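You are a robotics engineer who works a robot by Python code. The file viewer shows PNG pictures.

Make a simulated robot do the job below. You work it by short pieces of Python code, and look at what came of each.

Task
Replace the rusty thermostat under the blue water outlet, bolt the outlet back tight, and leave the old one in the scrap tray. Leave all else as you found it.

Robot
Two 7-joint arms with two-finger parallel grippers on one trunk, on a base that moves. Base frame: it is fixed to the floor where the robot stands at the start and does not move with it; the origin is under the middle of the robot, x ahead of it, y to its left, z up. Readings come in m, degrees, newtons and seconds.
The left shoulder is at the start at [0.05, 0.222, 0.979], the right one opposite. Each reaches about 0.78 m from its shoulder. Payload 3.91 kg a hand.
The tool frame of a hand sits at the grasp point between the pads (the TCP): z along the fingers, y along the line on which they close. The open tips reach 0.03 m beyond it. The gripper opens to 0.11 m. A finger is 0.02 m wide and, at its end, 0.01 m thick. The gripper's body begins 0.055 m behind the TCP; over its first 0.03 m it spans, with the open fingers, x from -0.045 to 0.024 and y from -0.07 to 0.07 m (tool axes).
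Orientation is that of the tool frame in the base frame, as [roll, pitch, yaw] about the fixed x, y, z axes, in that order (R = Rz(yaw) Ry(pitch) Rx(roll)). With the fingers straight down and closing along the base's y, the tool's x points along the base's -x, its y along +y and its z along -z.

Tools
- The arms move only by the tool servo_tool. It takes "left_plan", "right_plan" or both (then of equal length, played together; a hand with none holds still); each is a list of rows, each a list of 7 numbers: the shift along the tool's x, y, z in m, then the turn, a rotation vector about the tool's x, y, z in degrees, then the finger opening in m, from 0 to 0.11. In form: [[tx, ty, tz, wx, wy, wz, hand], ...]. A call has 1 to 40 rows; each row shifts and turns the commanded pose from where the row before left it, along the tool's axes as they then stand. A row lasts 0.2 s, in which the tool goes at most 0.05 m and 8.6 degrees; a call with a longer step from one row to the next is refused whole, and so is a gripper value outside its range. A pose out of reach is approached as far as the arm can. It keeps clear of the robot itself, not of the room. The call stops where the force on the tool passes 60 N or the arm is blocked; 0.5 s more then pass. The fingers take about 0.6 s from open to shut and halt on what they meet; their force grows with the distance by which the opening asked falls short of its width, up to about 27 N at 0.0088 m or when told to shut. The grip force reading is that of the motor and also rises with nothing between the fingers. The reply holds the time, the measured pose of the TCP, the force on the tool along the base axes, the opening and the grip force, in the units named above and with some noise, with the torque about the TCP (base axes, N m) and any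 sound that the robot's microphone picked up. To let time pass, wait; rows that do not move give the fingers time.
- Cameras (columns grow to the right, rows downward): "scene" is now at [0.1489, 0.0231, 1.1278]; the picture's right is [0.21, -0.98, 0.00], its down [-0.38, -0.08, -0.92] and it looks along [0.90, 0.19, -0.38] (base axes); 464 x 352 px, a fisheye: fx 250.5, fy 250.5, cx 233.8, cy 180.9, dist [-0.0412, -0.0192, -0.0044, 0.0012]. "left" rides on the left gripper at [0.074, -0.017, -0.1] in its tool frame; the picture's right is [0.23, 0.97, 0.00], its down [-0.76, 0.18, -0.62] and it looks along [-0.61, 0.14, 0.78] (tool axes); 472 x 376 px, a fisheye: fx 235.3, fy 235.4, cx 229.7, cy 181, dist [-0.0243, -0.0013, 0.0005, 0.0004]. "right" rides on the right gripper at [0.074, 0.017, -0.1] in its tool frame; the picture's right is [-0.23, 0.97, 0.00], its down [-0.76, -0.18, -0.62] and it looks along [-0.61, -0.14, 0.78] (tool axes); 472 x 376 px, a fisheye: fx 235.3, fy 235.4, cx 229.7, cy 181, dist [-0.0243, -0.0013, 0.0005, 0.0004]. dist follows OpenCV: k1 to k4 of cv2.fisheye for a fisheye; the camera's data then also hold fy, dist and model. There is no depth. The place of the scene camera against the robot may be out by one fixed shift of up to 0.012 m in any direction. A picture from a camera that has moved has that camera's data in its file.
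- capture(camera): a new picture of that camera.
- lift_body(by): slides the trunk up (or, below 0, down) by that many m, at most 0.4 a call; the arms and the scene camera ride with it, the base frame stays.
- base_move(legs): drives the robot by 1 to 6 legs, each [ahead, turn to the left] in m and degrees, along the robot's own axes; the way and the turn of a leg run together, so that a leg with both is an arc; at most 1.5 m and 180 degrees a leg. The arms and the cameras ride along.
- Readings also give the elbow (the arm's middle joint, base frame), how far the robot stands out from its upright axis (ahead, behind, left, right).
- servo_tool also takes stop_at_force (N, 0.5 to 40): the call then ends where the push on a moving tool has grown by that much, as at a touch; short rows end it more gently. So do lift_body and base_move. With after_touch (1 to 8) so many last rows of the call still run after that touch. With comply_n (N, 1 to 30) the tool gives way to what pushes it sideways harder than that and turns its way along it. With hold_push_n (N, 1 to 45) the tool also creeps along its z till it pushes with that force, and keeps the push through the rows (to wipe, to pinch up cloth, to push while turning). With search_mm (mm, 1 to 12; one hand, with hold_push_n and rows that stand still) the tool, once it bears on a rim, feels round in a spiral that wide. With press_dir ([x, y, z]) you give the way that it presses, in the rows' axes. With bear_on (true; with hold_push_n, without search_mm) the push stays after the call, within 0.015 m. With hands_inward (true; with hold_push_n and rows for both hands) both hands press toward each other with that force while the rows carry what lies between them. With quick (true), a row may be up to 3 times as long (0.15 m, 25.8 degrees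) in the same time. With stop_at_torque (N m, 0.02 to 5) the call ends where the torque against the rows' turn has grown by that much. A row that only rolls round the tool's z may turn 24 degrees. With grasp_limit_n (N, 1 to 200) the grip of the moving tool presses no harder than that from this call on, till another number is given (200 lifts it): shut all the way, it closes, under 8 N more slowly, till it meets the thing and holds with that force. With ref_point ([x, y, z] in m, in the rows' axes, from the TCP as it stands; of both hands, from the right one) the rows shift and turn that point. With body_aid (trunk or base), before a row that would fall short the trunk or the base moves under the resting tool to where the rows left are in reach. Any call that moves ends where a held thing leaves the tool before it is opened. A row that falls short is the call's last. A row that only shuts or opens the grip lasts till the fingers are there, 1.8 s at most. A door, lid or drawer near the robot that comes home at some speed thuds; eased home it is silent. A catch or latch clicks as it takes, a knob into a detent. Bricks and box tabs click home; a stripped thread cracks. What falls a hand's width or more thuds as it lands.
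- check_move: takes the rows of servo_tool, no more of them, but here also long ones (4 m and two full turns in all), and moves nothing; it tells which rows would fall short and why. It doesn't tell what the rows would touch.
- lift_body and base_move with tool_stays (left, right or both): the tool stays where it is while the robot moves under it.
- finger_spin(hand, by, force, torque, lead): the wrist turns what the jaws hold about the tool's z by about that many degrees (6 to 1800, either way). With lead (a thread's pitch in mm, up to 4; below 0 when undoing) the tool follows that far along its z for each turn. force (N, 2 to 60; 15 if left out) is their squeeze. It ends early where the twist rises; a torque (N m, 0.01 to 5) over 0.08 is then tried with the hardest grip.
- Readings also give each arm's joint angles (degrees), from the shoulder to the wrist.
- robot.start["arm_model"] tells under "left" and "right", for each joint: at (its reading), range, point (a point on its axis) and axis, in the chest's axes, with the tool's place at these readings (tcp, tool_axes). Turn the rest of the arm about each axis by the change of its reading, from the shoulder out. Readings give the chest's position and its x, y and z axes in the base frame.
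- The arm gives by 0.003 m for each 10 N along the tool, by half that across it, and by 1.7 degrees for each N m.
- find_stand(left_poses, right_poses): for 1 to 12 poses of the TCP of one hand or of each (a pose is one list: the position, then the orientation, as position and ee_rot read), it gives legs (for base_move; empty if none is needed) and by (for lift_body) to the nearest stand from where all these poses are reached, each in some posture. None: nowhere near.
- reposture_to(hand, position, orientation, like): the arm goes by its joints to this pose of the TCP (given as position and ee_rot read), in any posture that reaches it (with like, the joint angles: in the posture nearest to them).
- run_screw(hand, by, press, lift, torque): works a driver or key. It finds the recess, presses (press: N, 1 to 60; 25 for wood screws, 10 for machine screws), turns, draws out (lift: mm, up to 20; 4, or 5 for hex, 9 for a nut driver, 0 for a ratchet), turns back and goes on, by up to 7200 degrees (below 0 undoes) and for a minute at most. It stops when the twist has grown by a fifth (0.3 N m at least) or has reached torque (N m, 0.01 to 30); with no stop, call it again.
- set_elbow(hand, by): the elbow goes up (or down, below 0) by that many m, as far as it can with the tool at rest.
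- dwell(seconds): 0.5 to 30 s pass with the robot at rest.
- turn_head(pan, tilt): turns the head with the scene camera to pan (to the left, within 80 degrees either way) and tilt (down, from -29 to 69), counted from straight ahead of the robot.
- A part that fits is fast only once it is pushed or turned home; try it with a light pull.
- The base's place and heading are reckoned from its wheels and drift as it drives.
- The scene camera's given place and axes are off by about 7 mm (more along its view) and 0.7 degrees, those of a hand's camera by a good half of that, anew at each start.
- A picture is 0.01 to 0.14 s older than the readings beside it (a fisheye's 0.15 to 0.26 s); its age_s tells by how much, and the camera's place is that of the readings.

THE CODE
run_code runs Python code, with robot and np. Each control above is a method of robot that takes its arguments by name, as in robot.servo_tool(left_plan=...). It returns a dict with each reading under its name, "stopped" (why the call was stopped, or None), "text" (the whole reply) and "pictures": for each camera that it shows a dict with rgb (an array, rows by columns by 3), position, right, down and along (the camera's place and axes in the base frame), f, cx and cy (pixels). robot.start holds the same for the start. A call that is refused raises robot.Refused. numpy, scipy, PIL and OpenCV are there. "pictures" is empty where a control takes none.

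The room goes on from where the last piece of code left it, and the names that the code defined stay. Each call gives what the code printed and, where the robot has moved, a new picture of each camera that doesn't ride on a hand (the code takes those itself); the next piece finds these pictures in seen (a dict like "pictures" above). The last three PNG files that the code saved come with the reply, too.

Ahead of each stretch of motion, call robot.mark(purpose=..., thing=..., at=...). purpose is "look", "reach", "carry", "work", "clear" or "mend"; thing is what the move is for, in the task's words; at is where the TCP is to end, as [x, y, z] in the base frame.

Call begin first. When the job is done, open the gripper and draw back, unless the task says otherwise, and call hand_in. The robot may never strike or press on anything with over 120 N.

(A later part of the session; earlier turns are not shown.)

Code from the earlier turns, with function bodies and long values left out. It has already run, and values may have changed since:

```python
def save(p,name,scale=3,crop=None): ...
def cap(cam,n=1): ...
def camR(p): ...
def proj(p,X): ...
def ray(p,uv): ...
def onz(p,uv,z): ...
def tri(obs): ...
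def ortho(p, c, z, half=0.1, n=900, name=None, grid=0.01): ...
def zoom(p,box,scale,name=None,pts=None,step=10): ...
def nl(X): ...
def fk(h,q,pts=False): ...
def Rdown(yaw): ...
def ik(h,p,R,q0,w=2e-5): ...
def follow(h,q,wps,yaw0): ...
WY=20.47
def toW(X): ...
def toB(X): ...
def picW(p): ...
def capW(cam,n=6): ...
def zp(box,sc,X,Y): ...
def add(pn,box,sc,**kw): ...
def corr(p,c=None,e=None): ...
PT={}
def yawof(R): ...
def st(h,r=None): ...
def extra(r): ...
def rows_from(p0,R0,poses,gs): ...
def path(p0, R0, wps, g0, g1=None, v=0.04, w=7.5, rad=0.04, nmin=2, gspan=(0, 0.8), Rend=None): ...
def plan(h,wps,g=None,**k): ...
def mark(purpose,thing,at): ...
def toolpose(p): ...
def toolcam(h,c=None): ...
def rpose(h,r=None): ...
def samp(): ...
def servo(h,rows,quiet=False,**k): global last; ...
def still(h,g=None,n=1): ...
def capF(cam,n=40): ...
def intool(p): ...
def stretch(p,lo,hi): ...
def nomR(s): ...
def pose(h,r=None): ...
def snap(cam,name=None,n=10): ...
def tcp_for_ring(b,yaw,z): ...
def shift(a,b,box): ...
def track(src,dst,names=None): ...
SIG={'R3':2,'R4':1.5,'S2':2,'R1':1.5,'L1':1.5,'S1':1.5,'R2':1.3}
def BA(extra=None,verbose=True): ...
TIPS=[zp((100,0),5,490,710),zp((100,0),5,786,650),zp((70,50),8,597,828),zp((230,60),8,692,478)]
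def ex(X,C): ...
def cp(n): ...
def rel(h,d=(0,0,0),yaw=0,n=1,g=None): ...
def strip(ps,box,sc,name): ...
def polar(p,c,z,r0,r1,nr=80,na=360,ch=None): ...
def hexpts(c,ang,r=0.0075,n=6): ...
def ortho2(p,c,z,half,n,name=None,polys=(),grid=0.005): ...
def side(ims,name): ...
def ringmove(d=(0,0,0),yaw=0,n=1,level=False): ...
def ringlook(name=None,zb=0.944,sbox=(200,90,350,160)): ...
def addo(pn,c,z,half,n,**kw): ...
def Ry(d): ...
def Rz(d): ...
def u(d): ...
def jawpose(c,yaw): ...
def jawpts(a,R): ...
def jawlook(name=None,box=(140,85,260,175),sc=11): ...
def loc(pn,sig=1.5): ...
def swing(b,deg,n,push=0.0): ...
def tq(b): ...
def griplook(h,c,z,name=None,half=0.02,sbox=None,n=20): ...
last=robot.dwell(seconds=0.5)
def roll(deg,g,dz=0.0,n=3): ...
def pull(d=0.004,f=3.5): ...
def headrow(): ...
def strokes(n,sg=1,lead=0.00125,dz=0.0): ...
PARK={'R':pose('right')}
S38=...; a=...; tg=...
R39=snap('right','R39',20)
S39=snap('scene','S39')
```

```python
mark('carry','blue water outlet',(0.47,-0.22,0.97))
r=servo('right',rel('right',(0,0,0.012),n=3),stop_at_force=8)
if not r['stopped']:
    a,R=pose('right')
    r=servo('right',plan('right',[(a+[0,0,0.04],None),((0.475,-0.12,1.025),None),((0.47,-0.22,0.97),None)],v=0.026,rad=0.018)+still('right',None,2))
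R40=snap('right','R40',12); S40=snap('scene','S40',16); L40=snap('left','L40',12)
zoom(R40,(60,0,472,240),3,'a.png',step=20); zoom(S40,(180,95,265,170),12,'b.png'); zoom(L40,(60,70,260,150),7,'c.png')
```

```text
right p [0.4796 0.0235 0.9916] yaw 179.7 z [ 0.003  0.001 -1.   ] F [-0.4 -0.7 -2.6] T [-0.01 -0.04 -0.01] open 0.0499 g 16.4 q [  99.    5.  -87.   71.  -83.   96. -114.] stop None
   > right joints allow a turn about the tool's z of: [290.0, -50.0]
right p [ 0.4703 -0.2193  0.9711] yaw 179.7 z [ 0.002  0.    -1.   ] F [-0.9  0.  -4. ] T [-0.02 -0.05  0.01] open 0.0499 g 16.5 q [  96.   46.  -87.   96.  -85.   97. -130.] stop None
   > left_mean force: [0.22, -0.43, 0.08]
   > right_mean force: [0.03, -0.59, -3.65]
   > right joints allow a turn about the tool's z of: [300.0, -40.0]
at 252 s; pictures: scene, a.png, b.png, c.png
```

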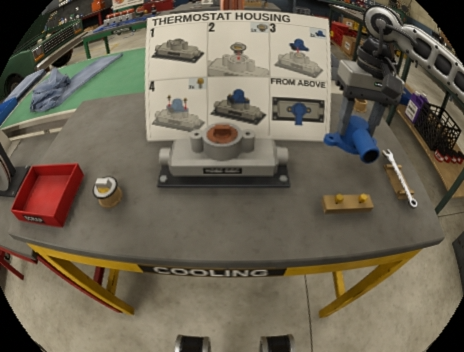

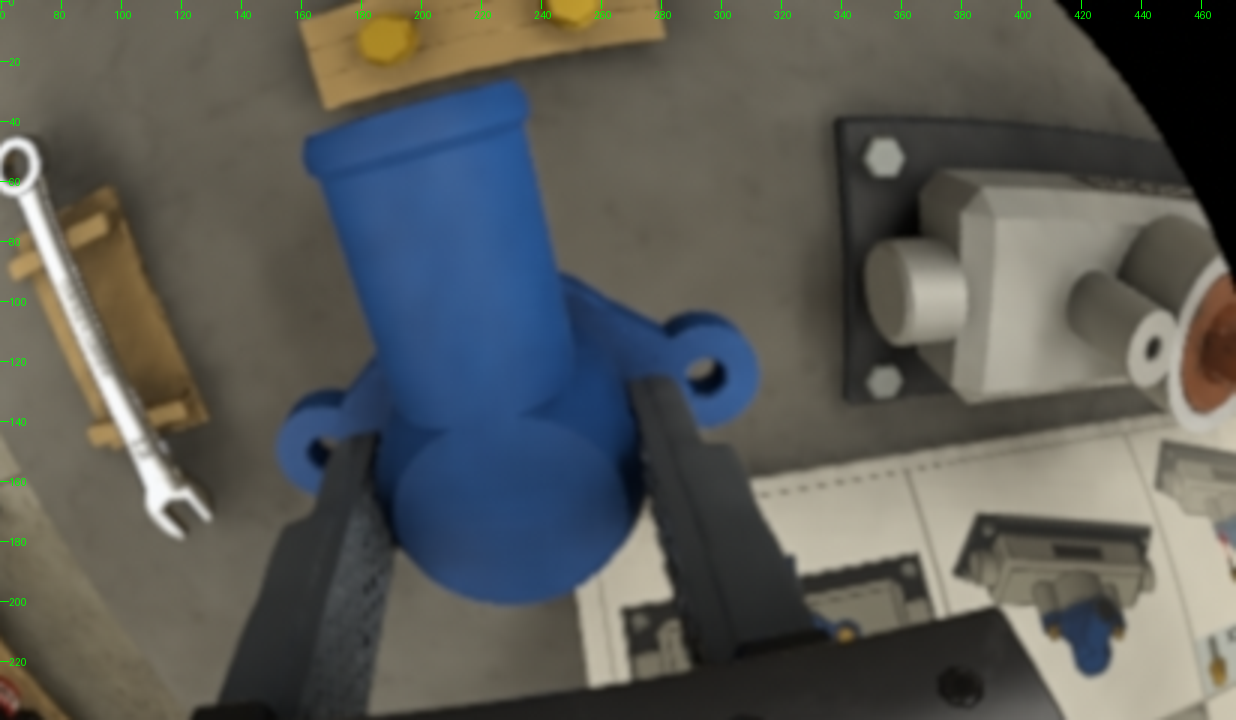

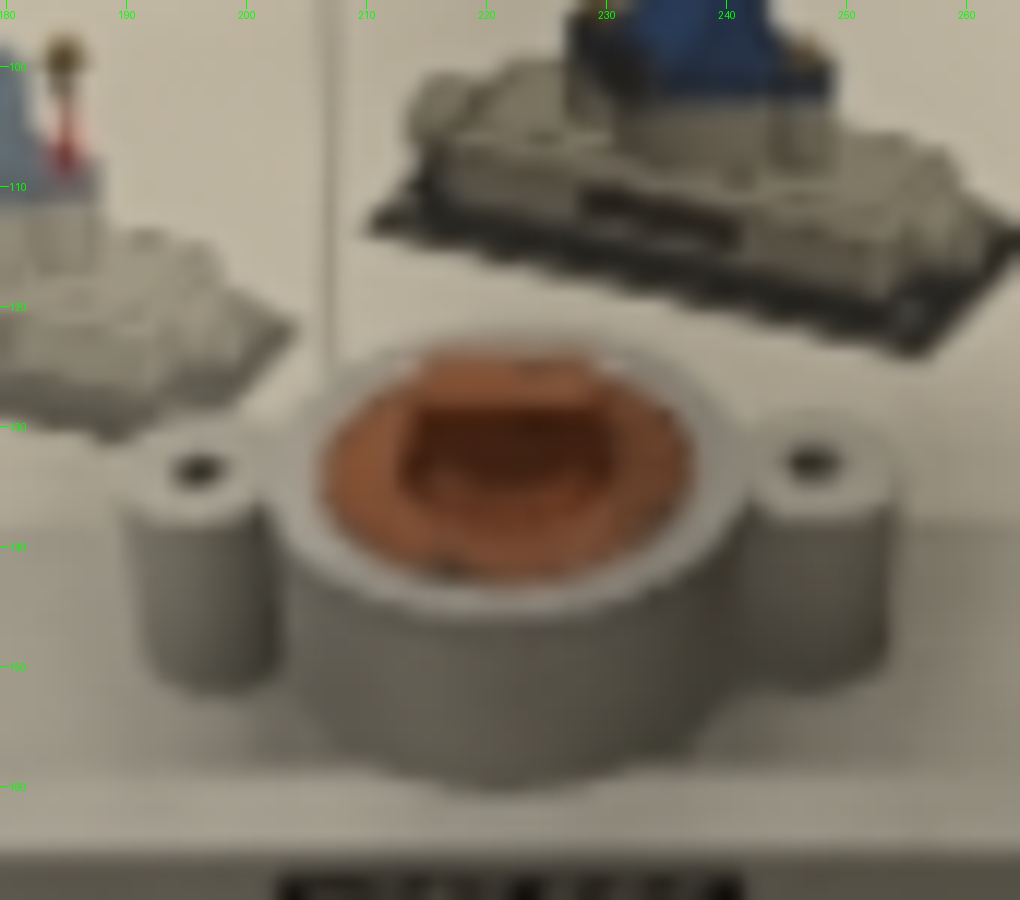

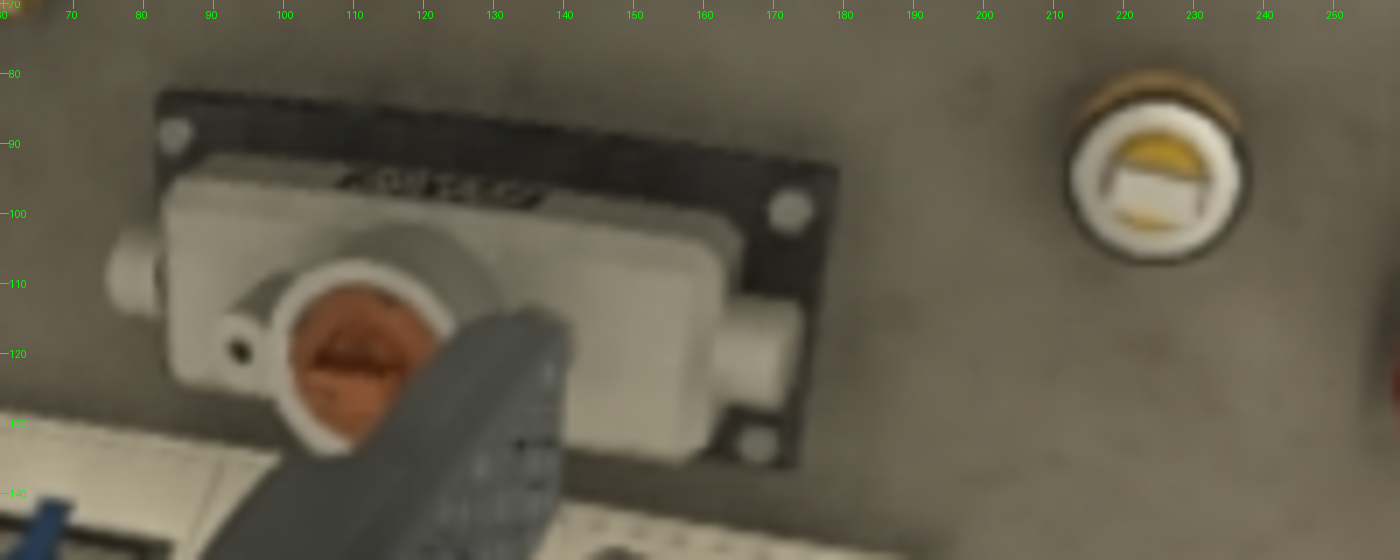

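```python
add('S40',(180,95),12,tL=(198,470),tR=(813,462),old=(507,470)); track('S38','S40',['pFL','pFR','th','postL','q1','q2','q3','q4','qL','qR'])
add('L40',(60,70),7,tR=(240,351)); track('L7','L40',['pFR','pFL','pBL','th','br','postL'])
add('R40',(60,0),3,pFR=(885,157),pBR=(885,381),tR=(1153,347))
BA(ex,verbose=['R38','R40','L40','S40','R22','bL','bR','oL','oR','tR','th','br'])
rows=plan('left',[((0.478,0.06,1.06),-100),((0.4788,0.0228,1.0),-90)],g=0.032)
print(robot.check_move(left_plan=rows)['text'])
ch=toW(last['chest position'])
for q0 in ([100,10,90,75,80,90,0],[100,10,-90,75,-80,90,0],[-60,140,60,90,-70,80,-30]):
    q,e=ik('left',np.array([0.4788,0.0228,1.0])-ch,Rdown(-90),np.array(q0,float)); print(np.round(q),e,fk('left',q,True)[2][3])
for n,uv in [('NR',(293,89.5)),('FR',(269.5,162.5)),('NL',(377,119.5)),('FL',(346,179.5))]: print(n,onz(cp('L1'),uv,0.882))
ortho2(cp('L1'),PT['th'],PT['br'][2],0.035,700,'a.png')
```

```text
scene [-1.9  8.6  5.9] [-0.44 -0.02  0.23] +- [0.9 1.3 1.2]
left [2.7 2.3 0.7] [ 0.37  0.39 -0.03] +- [1.3 1.5 1.6]
right [-1.   1.1  0.4] [-0.1   0.38 -0.42] +- [0.3 1.  1.2]
L40 rms 0.09 [ 0.1  0.  -0. ] [ 0.    0.02 -0.01] []
R22 rms 0.19 [ 0.5 -0.3  0.2] [0.03 0.   0.03] []
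R38 rms 0.04 [-0.1  0.1 -0.2] [ 0.   -0.01 -0.  ] []
R40 rms 0.10 [-0.4 -0.1  0. ] [ 0.   -0.01 -0.02] []
S40 rms 0.20 [0.1 0.1 0. ] [-0.01  0.01  0.01] []
bL [0.4792 0.0678 0.9449] [0.4 0.4 1.5]
bR [ 0.4786 -0.0225  0.9449] [0.4 0.4 1.5]
br [0.3994 0.2423 0.8925] [0.7 0.7 1.7]
oL [0.478  0.0672 0.938 ] [0.9 0.6 1.9]
oR [ 0.4777 -0.0219  0.9375] [0.8 0.5 1.8]
tR [ 0.4786 -0.0219  0.9267] [0.5 0.5 1.6]
th [0.3993 0.2421 0.875 ] [0.7 0.7 1.7]
left hand would fall short: row 8, 9, 10, 11, 12, 13 (row 8: joint 2 at its end (1 is at the shoulder); short by 0.02 m and 5.0 degrees; another posture of the arm reaches the last pose; with body_aid the robot looks for a place from which the rows are in reach)
[101. -22. 146.   3.  42. 113. -68.] 0.0817925284414126 [0.3281 0.121  0.0379]
[101.  14. -89.  78. -80.  96. -25.] 3.7884254257265677e-06 [0.3379 0.2742 0.0585]
[-65. 146.  75. 102. -71.  70. -25.] 0.08048580468187715 [0.2856 0.3726 0.1041]
NR [0.3256 0.3308 0.882 ]
FR [0.4598 0.3368 0.882 ]
NL [0.322  0.5002 0.882 ]
FL [0.4588 0.5033 0.882 ]
at 252 s; pictures: scene, a.png
```

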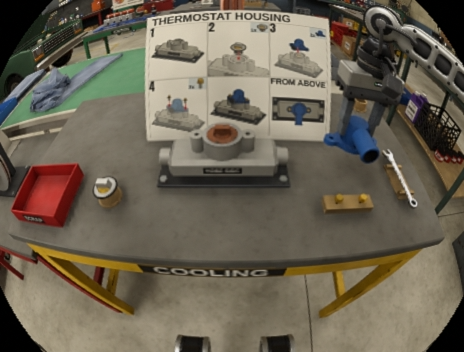

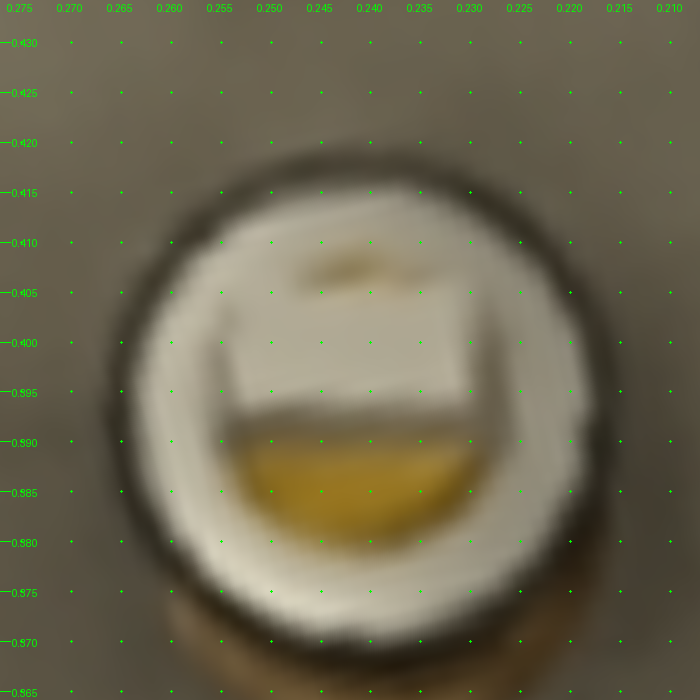

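```python
q0=np.array(last['left_joint angles'])
for tgt,yw in [((0.46,0.06,1.10),-90),((0.38,0.2,1.2),-120)]:
    q1,e=ik('left',np.array(tgt)-ch,Rdown(yw),np.array([110,25,-95,85,-75,96,-25.])); print(np.round(q1),e)
    for t in np.linspace(0,1,11):
        p,R,P=fk('left',q0+(q1-q0)*t,True); print(np.round(p+ch,2),np.round(R[:,2],2),np.round(P[3]+ch,2))
```

```text
[115.  19. -90.  78. -68. 102. -28.] 2.7809856546462446e-06
[0.33 0.23 1.24] [ 0. -0. -1.] [0.12 0.4  1.33]
[0.32 0.32 1.24] [ 0.11 -0.15 -0.98] [0.07 0.45 1.29]
[0.31 0.39 1.22] [ 0.2  -0.32 -0.93] [0.04 0.48 1.24]
[0.32 0.43 1.18] [ 0.23 -0.48 -0.85] [0.04 0.51 1.18]
[0.34 0.43 1.13] [ 0.21 -0.62 -0.76] [0.06 0.52 1.12]
[0.38 0.4  1.09] [ 0.13 -0.71 -0.69] [0.11 0.51 1.08]
[0.42 0.33 1.07] [ 0.   -0.74 -0.67] [0.17 0.49 1.06]
[0.45 0.25 1.07] [-0.12 -0.68 -0.72] [0.23 0.46 1.07]
[0.46 0.17 1.08] [-0.18 -0.53 -0.83] [0.28 0.41 1.11]
[0.46 0.11 1.09] [-0.15 -0.29 -0.95] [0.31 0.36 1.16]
[0.46 0.06 1.1 ] [ 0. -0. -1.] [0.31 0.3  1.22]
[134.  42. -94.  91. -55. 114. -64.] 1.0084303410684903e-05
[0.33 0.23 1.24] [ 0. -0. -1.] [0.12 0.4  1.33]
[0.31 0.31 1.25] [ 0.1  -0.11 -0.99] [0.06 0.44 1.3 ]
[0.29 0.38 1.24] [ 0.18 -0.25 -0.95] [0.02 0.47 1.26]
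[0.28 0.42 1.21] [ 0.22 -0.4  -0.89] [0.01 0.5  1.2 ]
[0.29 0.43 1.18] [ 0.2  -0.54 -0.82] [0.02 0.51 1.15]
[0.31 0.41 1.15] [ 0.14 -0.63 -0.76] [0.06 0.52 1.12]
[0.34 0.37 1.14] [ 0.04 -0.66 -0.75] [0.11 0.51 1.1 ]
[0.37 0.32 1.14] [-0.05 -0.61 -0.79] [0.16 0.5  1.11]
[0.38 0.27 1.16] [-0.1  -0.47 -0.87] [0.2  0.47 1.15]
[0.38 0.23 1.18] [-0.08 -0.26 -0.96] [0.22 0.44 1.2 ]
[0.38 0.2  1.2 ] [ 0. -0. -1.] [0.22 0.4  1.26]
at 252 s; pictures: none, as the robot has not moved
```

```python
C=np.array([0.4788,0.0227,0.926])
mark('reach','rusty thermostat',(C[0],C[1],0.96))
tg=np.array([0.47,0.04,1.09]); q1,e=ik('left',tg-ch,Rdown(-90),np.array([108,18,-90,78,-75,100,-25.]))
last=r=robot.reposture_to(hand='left',position=[float(x) for x in toB(tg)],orientation=[180.0,0.0,-90.3+WY],like=[float(x) for x in q1]); st('left'); extra(r)
if not r['stopped']:
    r=servo('left',plan('left',[((C[0],C[1],1.04),-90.3),((C[0],C[1],0.987),-90.3)],g=0.03,v=0.026)+still('left',0.03,2))
L41,S41=griplook('left',C,0.942,'L41',half=0.04)
zoom(L41,(0,0,472,250),3,'c.png',pts=proj(corr(L41),list(PT.values())),step=20)
```

```text
Traceback (most recent call last):
  File "code65", line 5, in <module>
    last=r=robot.reposture_to(hand='left',position=[float(x) for x in toB(tg)],orientation=[180.0,0.0,-90.3+WY],like=[float(x) for x in q1]); st('left'); extra(r)
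           ~~~~~~~~~~~~~~~~~~^^^^^^^^^^^^^^^^^^^^^^^^^^^^^^^^^^^^^^^^^^^^^^^^^^^^^^^^^^^^^^^^^^^^^^^^^^^^^^^^^^^^^^^^^^^^^^^^^^^^^^^^^^^^^^^
Refused: it found no way there; nothing moved
at 252 s; pictures: scene
```

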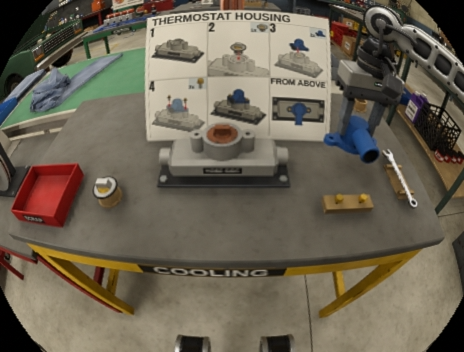

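```python
def dev(q0,q1):
    P=np.array([fk('left',q0+(q1-q0)*t)[0] for t in np.linspace(0,1,21)]); d=P[-1]-P[0]
    t=np.clip((P-P[0])@d/(d@d),0,1); return np.linalg.norm(P-P[0]-np.outer(t,d),axis=1).max(),np.linalg.norm(P-P[0]-np.outer(np.linspace(0,1,21),d),axis=1).max(),min(P[0,2],P[-1,2])-P[:,2].min()
cands=[]
for tg in [(0.47,0.04,1.06),(0.45,0.15,1.06),(0.42,0.2,1.06),(0.40,0.25,1.06),(0.40,0.30,1.06),(0.36,0.3,1.06),(0.36,0.2,1.06)]:
    for s in ([108,18,-90,78,-75,100,-25.],[70,30,-60,90,-110,100,-25.],[50,40,-40,90,-130,100,-25.]):
        q1,e=ik('left',np.array(tg)-ch,Rdown(-100),np.array(s)); print(tg,np.round(q1),round(e,3),np.round(dev(q0,q1),3)); cands.append((tg,q1))
```

```text
(0.47, 0.04, 1.06) [108.  16. -88.  78. -74. 101. -36.] 0.0 [0.247 0.291 0.023]
(0.47, 0.04, 1.06) [ 95.  13. -68.  78. -90. 114. -35.] 0.0 [0.269 0.31  0.045]
(0.47, 0.04, 1.06) [ 95.  13. -68.  78. -90. 114. -35.] 0.0 [0.269 0.31  0.045]
(0.45, 0.15, 1.06) [109.  36. -87.  93. -74. 103. -41.] 0.0 [0.233 0.244 0.015]
(0.45, 0.15, 1.06) [ 95.  34. -69.  93. -84. 114. -39.] 0.0 [0.243 0.255 0.025]
(0.45, 0.15, 1.06) [ 95.  34. -69.  93. -84. 114. -39.] 0.0 [0.243 0.255 0.025]
(0.42, 0.2, 1.06) [109.  47. -87. 102. -73. 104. -42.] 0.0 [0.217 0.219 0.01 ]
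(0.42, 0.2, 1.06) [ 96.  45. -68. 102. -80. 114. -40.] 0.0 [0.223 0.225 0.015]
(0.42, 0.2, 1.06) [ 96.  45. -68. 102. -80. 114. -40.] 0.0 [0.223 0.225 0.015]
(0.4, 0.25, 1.06) [110.  57. -86. 107. -73. 106. -47.] 0.0 [0.201 0.202 0.008]
(0.4, 0.25, 1.06) [ 97.  55. -69. 107. -78. 114. -45.] 0.0 [0.202 0.203 0.009]
(0.4, 0.25, 1.06) [ 97.  55. -69. 107. -78. 114. -45.] 0.0 [0.202 0.203 0.009]
(0.4, 0.3, 1.06) [111.  63. -87. 105. -75. 108. -55.] 0.0 [0.189 0.195 0.009]
(0.4, 0.3, 1.06) [ 98.  62. -71. 105. -79. 114. -54.] 0.0 [0.187 0.194 0.008]
(0.4, 0.3, 1.06) [ 98.  62. -71. 105. -79. 114. -54.] 0.0 [0.187 0.194 0.008]
(0.36, 0.3, 1.06) [112.  69. -85. 114. -72. 109. -51.] 0.0 [0.172 0.181 0.004]
(0.36, 0.3, 1.06) [ 99.  68. -70. 114. -74. 114. -50.] 0.0 [0.168 0.178 0.003]
(0.36, 0.3, 1.06) [ 99.  68. -70. 114. -74. 114. -50.] 0.0 [0.168 0.178 0.003]
(0.36, 0.2, 1.06) [111.  53. -84. 116. -68. 104. -34.] 0.0 [0.195 0.195 0.001]
(0.36, 0.2, 1.06) [ 95.  50. -65. 116. -73. 114. -30.] 0.0 [0.197 0.197 0.005]
(0.36, 0.2, 1.06) [ 95.  50. -65. 116. -73. 114. -30.] 0.0 [0.197 0.197 0.005]
at 252 s; pictures: none, as the robot has not moved
```

```python
mark('reach','rusty thermostat',(C[0],C[1],0.96))
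done=False
for tg in [(0.37,0.26,1.06),(0.35,0.31,1.07),(0.34,0.36,1.10)]:
    tg=np.array(tg); q1,e=ik('left',tg-ch,Rdown(-100),np.array([108,60,-85,110,-73,105,-45.]))
    try:
        last=r=robot.reposture_to(hand='left',position=[float(x) for x in toB(tg)],orientation=[180.0,0.0,-100+WY],like=[float(x) for x in q1]); st('left'); extra(r); done=True; break
    except robot.Refused as err: print(tg,err)
if done and not r['stopped']:
    L41a=snap('left','L41a',8); SIG['L41a']=3
    r=servo('left',plan('left',[((C[0],C[1],1.035),-90.3),((C[0],C[1],0.987),-90.3)],g=0.03,v=0.03,rad=0.03)+still('left',0.03,2))
    L41,S41=griplook('left',C,0.942,'L41',half=0.04)
    zoom(L41,(0,0,472,250),3,'c.png',pts=proj(corr(L41),list(PT.values())),step=20)
```

```text
left p [0.3695 0.26   1.0601] yaw -99.8 z [ 0.003  0.005 -1.   ] F [-0.8 -0.2 -0.4] T [ 0.04 -0.01 -0.01] open 0.11 g 0.0 q [108.  61. -81. 114. -72. 109. -44.] stop None
left p [0.4782 0.0213 0.9881] yaw -90.6 z [ 0.002  0.    -1.   ] F [ 0.7  0.3 -0.5] T [ 0.01 -0.01  0.  ] open 0.0296 g 0.0 q [100.  14. -90.  79. -81.  95. -26.] stop None
   > left_mean force: [-0.2, 0.24, -0.18]
   > right_mean force: [0.11, 0.05, -3.2]
   > left joints allow a turn about the tool's z of: [140.0, -200.0]
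axis at z [0.4783 0.0213 0.942 ] yaw -90.6
at 260 s; pictures: scene, a.png, b.png, c.png
```

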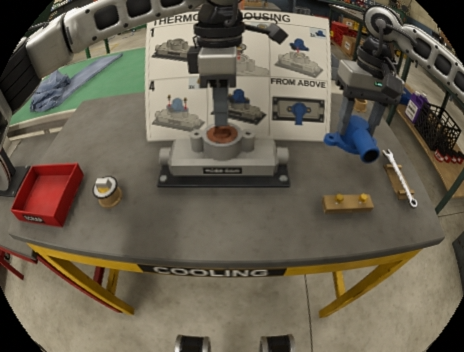

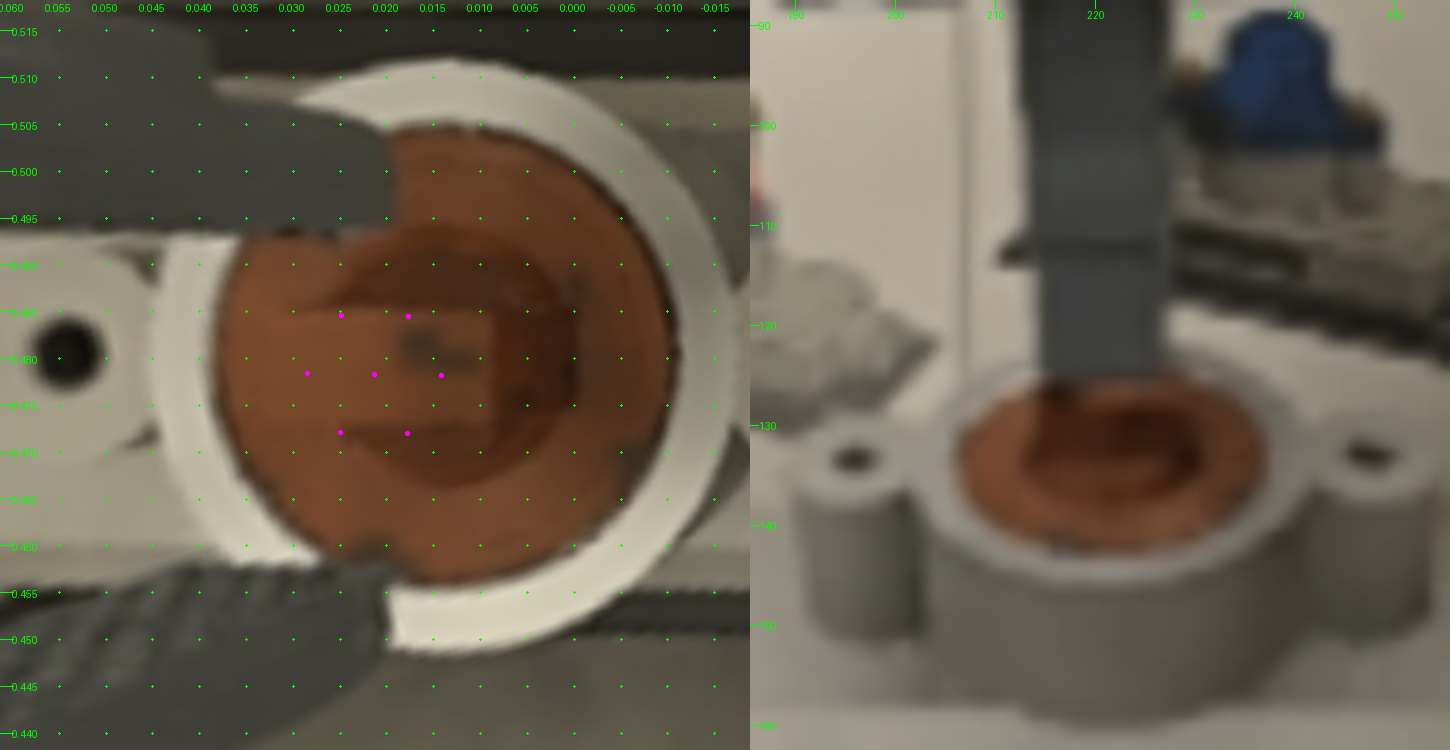

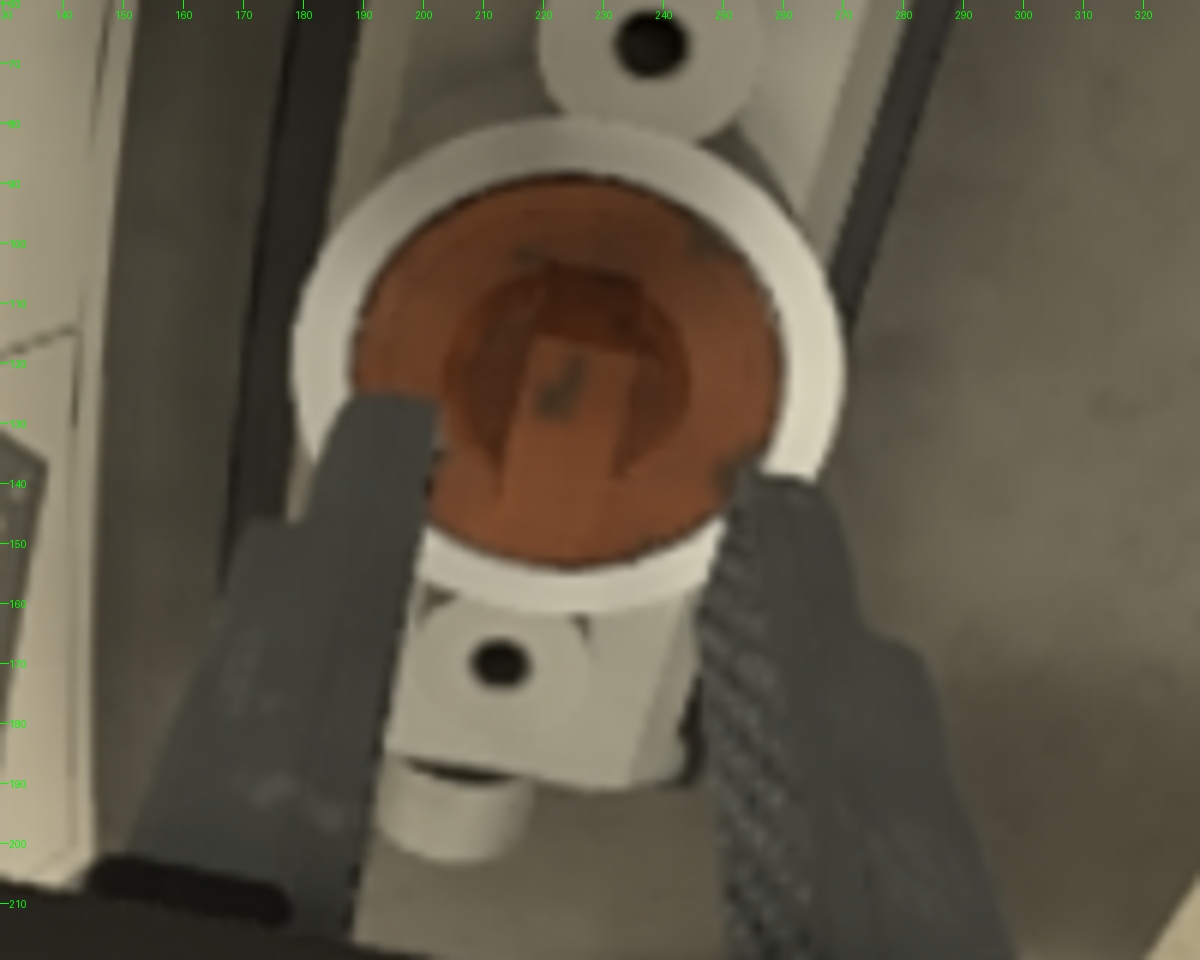

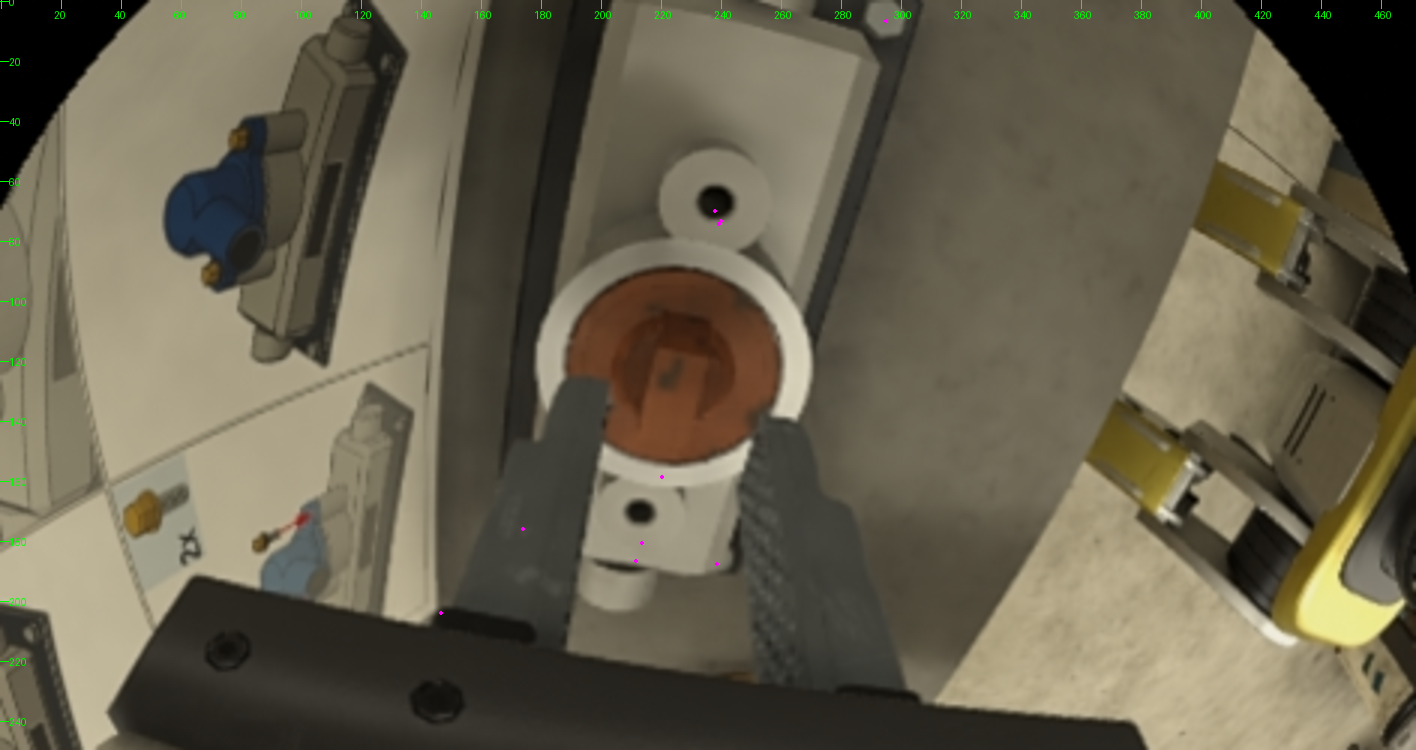

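```python
add('L41',(130,60),6,tR=(651,43),tL=(500,663)); add('L41',(0,0),3,pFR=(882,18))
LT=[zp((130,60),6,441,402),zp((130,60),6,752,470),zp((0,65),6,846,312),zp((150,120),6,960,194)]
ex0=ex
def ex(X,Cc):
    q=toolcam('left',Cc['left']); y=[onz(q,uv,0.028) for uv in LT]
    return ex0(X,Cc)+[(y[0][1]+y[1][1])/0.0006,(y[2][1]+y[3][1])/0.001,(X['tL'][2]-X['tR'][2])/0.0003,*((X['tL']-X['bL'])[:2]/0.0002),*((X['tR']-X['bR'])[:2]/0.0002)]
BA(ex,verbose=['L41','S40','bL','bR','tL','tR','th','br'])
print([onz(toolcam('left'),uv,0.028) for uv in LT],[onz(toolcam('right'),uv,0.028) for uv in TIPS])
a,R=L41['tool']; C=(PT['tL']+PT['tR'])/2; print(C,a)
side([ortho2(corr(L41),a,C[2],0.04,750,polys=[hexpts(a,0,0.0275,24),[a[:2]]]),ortho2(stretch(corr(L41),10,140),a,C[2]+0.0165,0.04,750,polys=[[a[:2]]])],'a.png')
```

```text
scene [-1.7  8.7  6.6] [-0.48 -0.04  0.27] +- [0.9 1.3 1.1]
left [1.2 3.9 0.4] [0.51 0.55 0.1 ] +- [0.5 1.2 1.3]
right [-1.   0.7  1.3] [-0.08  0.36 -0.39] +- [0.3 1.  1.1]
L41 rms 0.08 [ 0.6  0.6 -0.1] [-0.01  0.02  0.02] []
S40 rms 0.20 [0.2 0.1 0. ] [-0.01  0.    0.01] []
bL [0.4793 0.0677 0.9441] [0.4 0.3 1.5]
bR [ 0.4787 -0.0226  0.9441] [0.3 0.3 1.5]
br [0.4    0.2425 0.8915] [0.6 0.5 1.7]
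tL [0.4793 0.0677 0.9257] [0.4 0.4 1.5]
tR [ 0.4787 -0.0226  0.9258] [0.3 0.3 1.5]
th [0.3997 0.2423 0.874 ] [0.6 0.5 1.7]
[array([ 0.0092, -0.0162,  0.028 ]), array([0.0088, 0.0167, 0.028 ]), array([ 0.0089, -0.0561,  0.028 ]), array([0.0082, 0.0558, 0.028 ])] [array([ 0.0082, -0.0184,  0.028 ]), array([0.0084, 0.0188, 0.028 ]), array([ 0.0089, -0.0562,  0.028 ]), array([0.009 , 0.0563, 0.028 ])]
[0.479  0.0225 0.9257] [0.4782 0.0213 0.9881]
at 260 s; pictures: a.png
```

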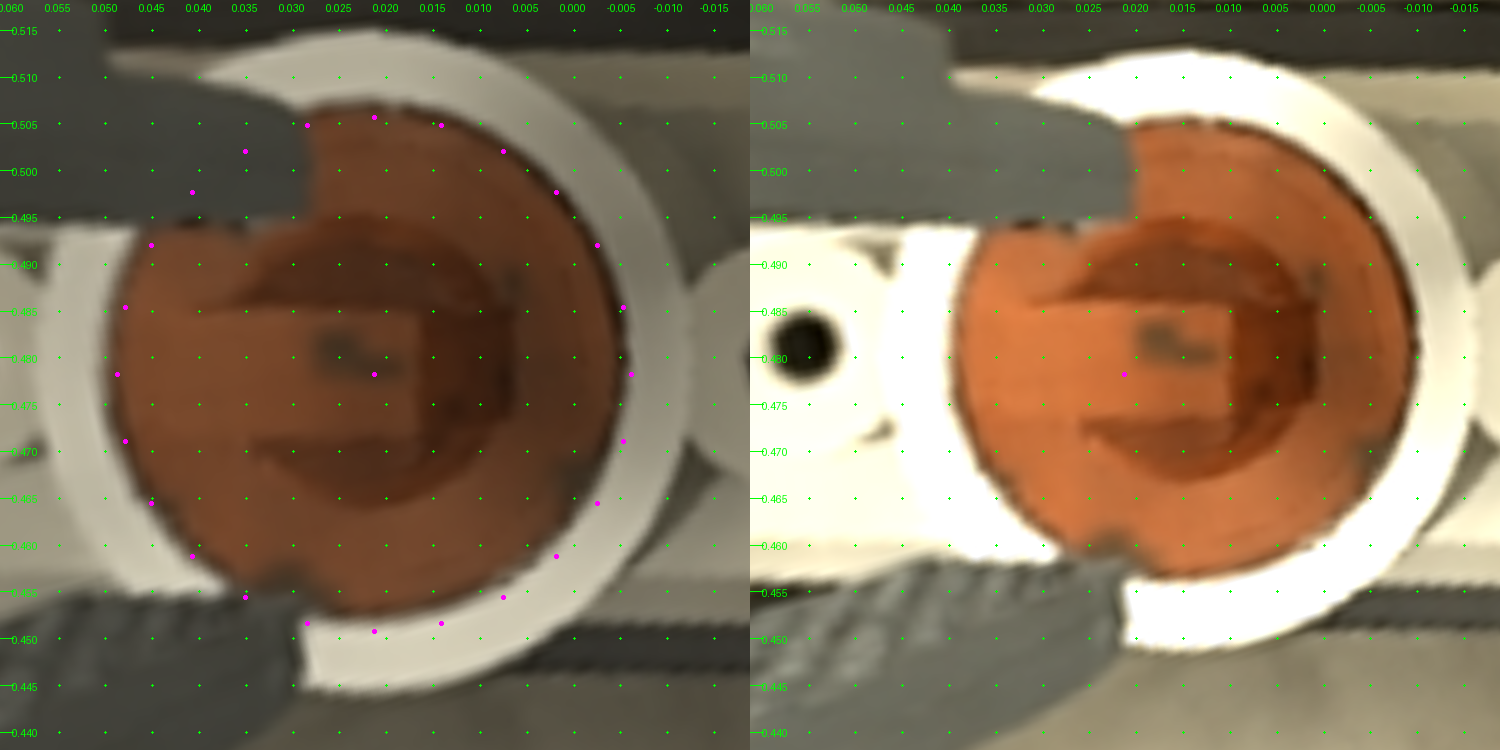

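```python
r=servo('left',rel('left',(0.0014,0.0009,-0.012),yaw=0.3,n=3)+rel('left',(0,0,-0.015),n=4),stop_at_force=4)
r=servo('left',still('left',0.0,3),grasp_limit_n=16)
L42=snap('left','L42',10); TH_HOME=L42['tool']
mark('carry','rusty thermostat',(0.39,0.415,0.905))
r=servo('left',rel('left',(0,0,0.015),n=4),stop_at_force=8)
L43=snap('left',None,6); S43=snap('scene',None,6)
side([zoom(L42,(150,60,310,210),4),zoom(L43,(150,60,310,210),4)],'a.png'); zoom(S43,(180,95,265,170),10,'b.png')
```

```text
left p [0.479  0.023  0.9613] yaw -90.2 z [ 0.001 -0.002 -1.   ] F [-0.4  0.  -0.1] T [ 0.05 -0.02 -0.01] open 0.0296 g 0.1 q [ 97.  14. -91.  80. -83.  92. -25.] stop None
   > left joints allow a turn about the tool's z of: [140.0, -200.0]
left p [0.4791 0.0232 0.9617] yaw -90.1 z [ 0.    -0.001 -1.   ] F [-0.9 -0.7  0.9] T [-0.01  0.01  0.01] open 0.0112 g 14.0 q [ 97.  14. -91.  80. -83.  92. -25.] stop None
   > left_mean force: [-0.11, -0.29, 0.02]
   > right_mean force: [-0.11, 0.03, -3.28]
   > left joints allow a turn about the tool's z of: [140.0, -200.0]
left p [0.479  0.0236 0.9763] yaw -90.1 z [-0.    -0.003 -1.   ] F [ 0.5 -0.6 -1.5] T [-0.02 -0.02 -0.01] open 0.0112 g 14.0 q [ 99.  14. -90.  79. -82.  94. -25.] stop None
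   > left joints allow a turn about the tool's z of: [140.0, -200.0]
at 264 s; pictures: scene, a.png, b.png
```

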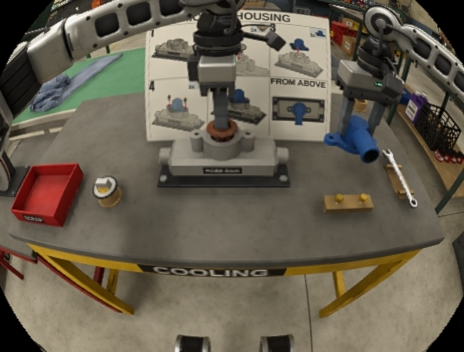

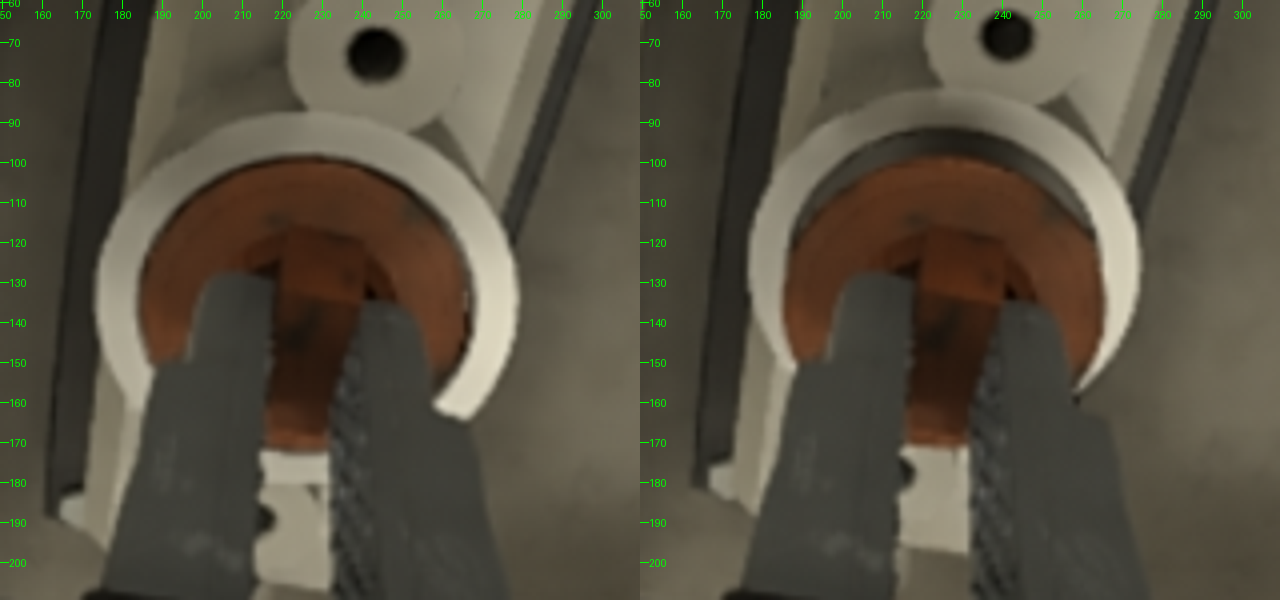

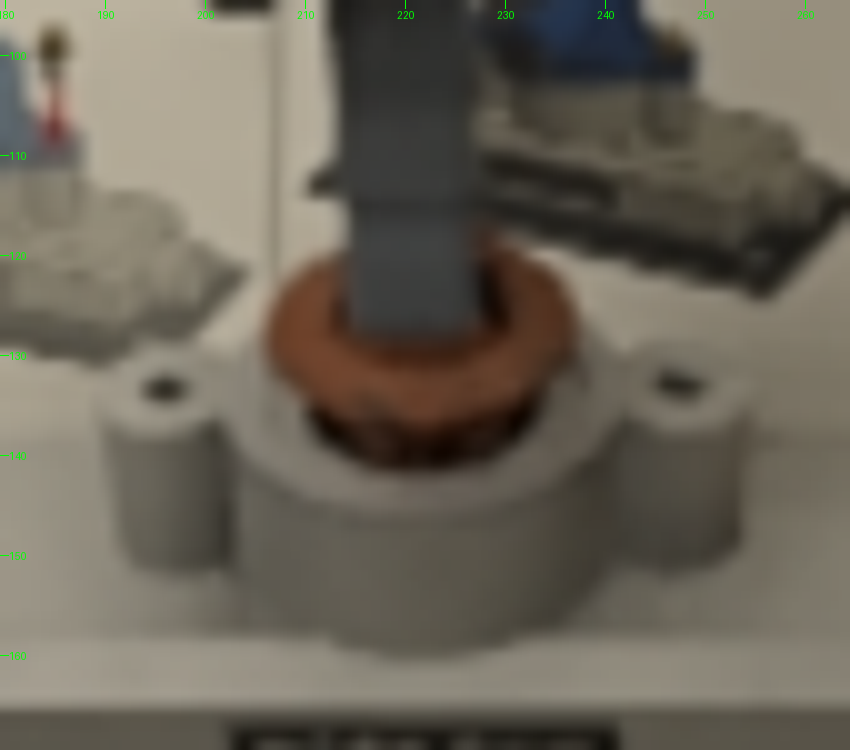

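```python
a,R=pose('left')
r=servo('left',plan('left',[((a[0],a[1],1.022),None),((0.392,0.417,0.995),None),((0.392,0.417,0.925),None)],v=0.033,rad=0.022))
r=servo('left',rel('left',(0,0,-0.036),n=12),stop_at_force=2.5)
L44=snap('left',None,6); S44=snap('scene','S44',12); R44=snap('right',None,6)
zoom(L44,(0,0,472,260),2,'a.png',step=20); zoom(S44,(0,90,270,240),5,'b.png'); side([zoom(R40,(140,10,472,220),2),zoom(R44,(140,10,472,220),2)],'c.png')
```

```text
left p [0.3941 0.4153 0.9243] yaw -90.1 z [-0.005 -0.004 -1.   ] F [-0.   0.2 -0.6] T [0.   0.01 0.03] open 0.0112 g 14.0 q [ 92.  80. -90. 103. -89.  92. -67.] stop None
   > left joints allow a turn about the tool's z of: [100.0, -230.0]
left p [0.3943 0.4161 0.9083] yaw -90.1 z [-0.006 -0.003 -1.   ] F [-0.9  0.3  0.4] T [ 0.03  0.01 -0.02] open 0.0112 g 13.7 q [ 90.  80. -91. 103. -90.  89. -67.] stop stopped in row 7 (left hand): the force on the tool changed by as much as was asked; the commanded pose now lies on the row's line, as far along as the tool got
   > left joints allow a turn about the tool's z of: [100.0, -240.0]
   > stopped in row 7 (left hand): the force on the tool changed by as much as was asked; the commanded pose now lies on the row's line, as far along as the tool got
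at 271 s; pictures: scene, a.png, b.png, c.png
```

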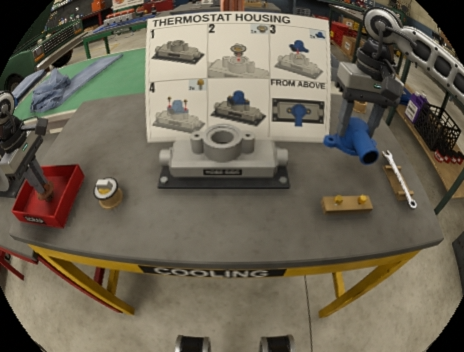

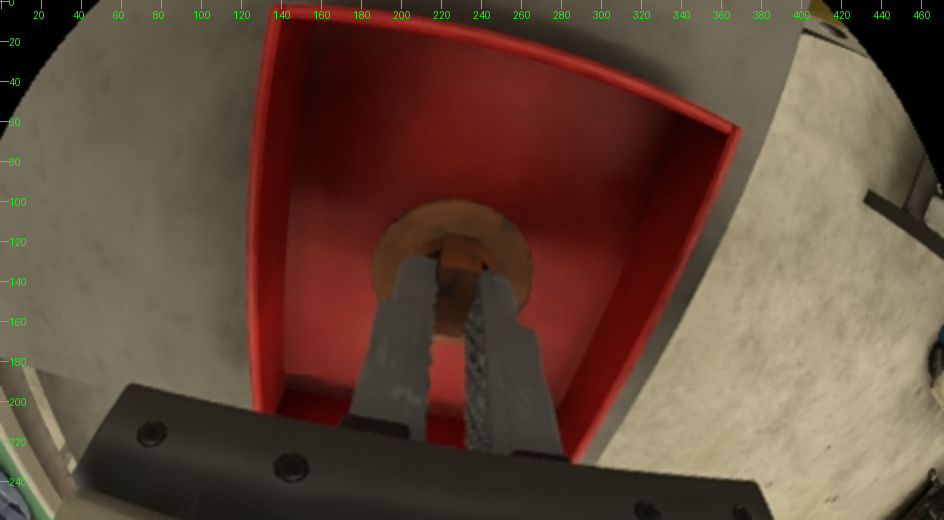

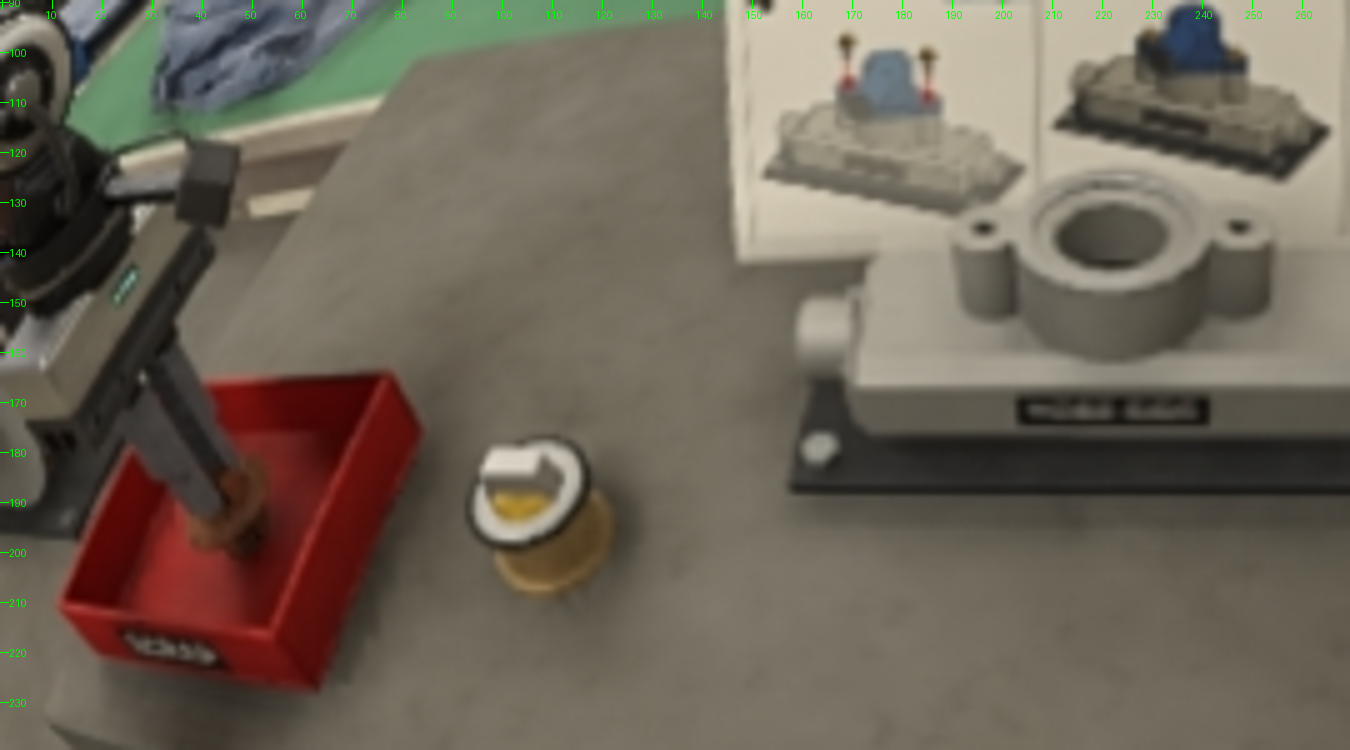

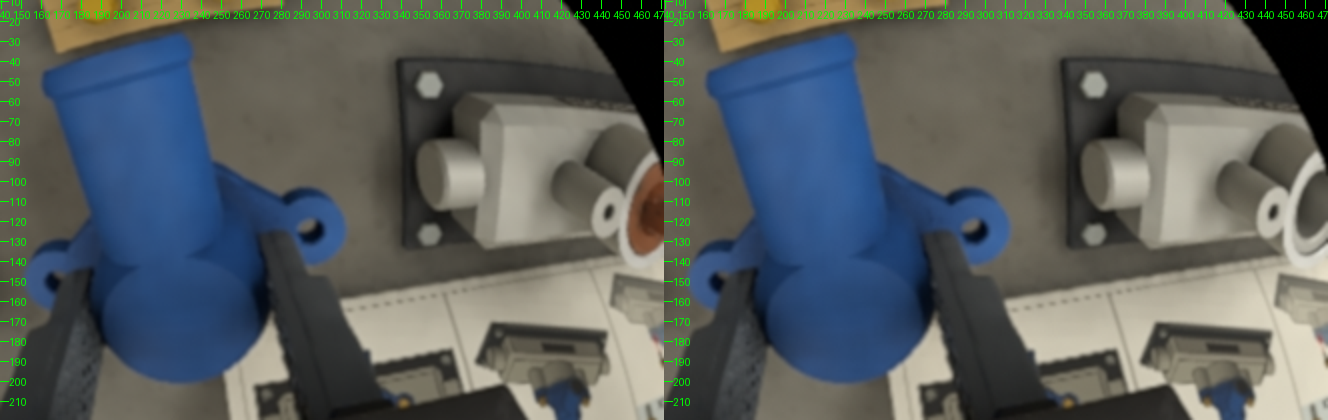

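```python
mark('clear','rusty thermostat',(0.394,0.416,0.95))
r=servo('left',still('left',0.03),quiet=True)
a,R=pose('left'); T=PT['br']
mark('reach','new thermostat',(T[0],T[1],0.911))
r=servo('left',plan('left',[((a[0],a[1],0.965),None),((T[0],T[1],0.965),-88.5),((T[0],T[1],0.934),-88.5)],v=0.03,rad=0.025)+still('left',None,2))
L45=snap('left','L45',12); S45=snap('scene',None,6); a,R=L45['tool']
side([ortho2(corr(L45),a,PT['th'][2],0.04,750,polys=[hexpts(a,0,0.027,24),[a[:2]]]),ortho2(corr(L45),a,T[2],0.04,750,polys=[[a[:2]]+[(a+R@[x,y,0])[:2] for x in (-.012,.012) for y in (-.006,.006)]])],'a.png')
zoom(S45,(0,120,150,240),6,'b.png')
```

```text
left p [0.399  0.2428 0.9334] yaw -88.5 z [ 0.002  0.007 -1.   ] F [-0.3  1.   0.7] T [-0.01 -0.01  0.02] open 0.0304 g 0.0 q [ 91.  59. -88. 115. -88.  93. -33.] stop None
   > left_mean force: [0.53, -0.34, -0.49]
   > right_mean force: [0.48, -0.02, -3.6]
   > left joints allow a turn about the tool's z of: [130.0, -200.0]
at 274 s; pictures: scene, a.png, b.png
```

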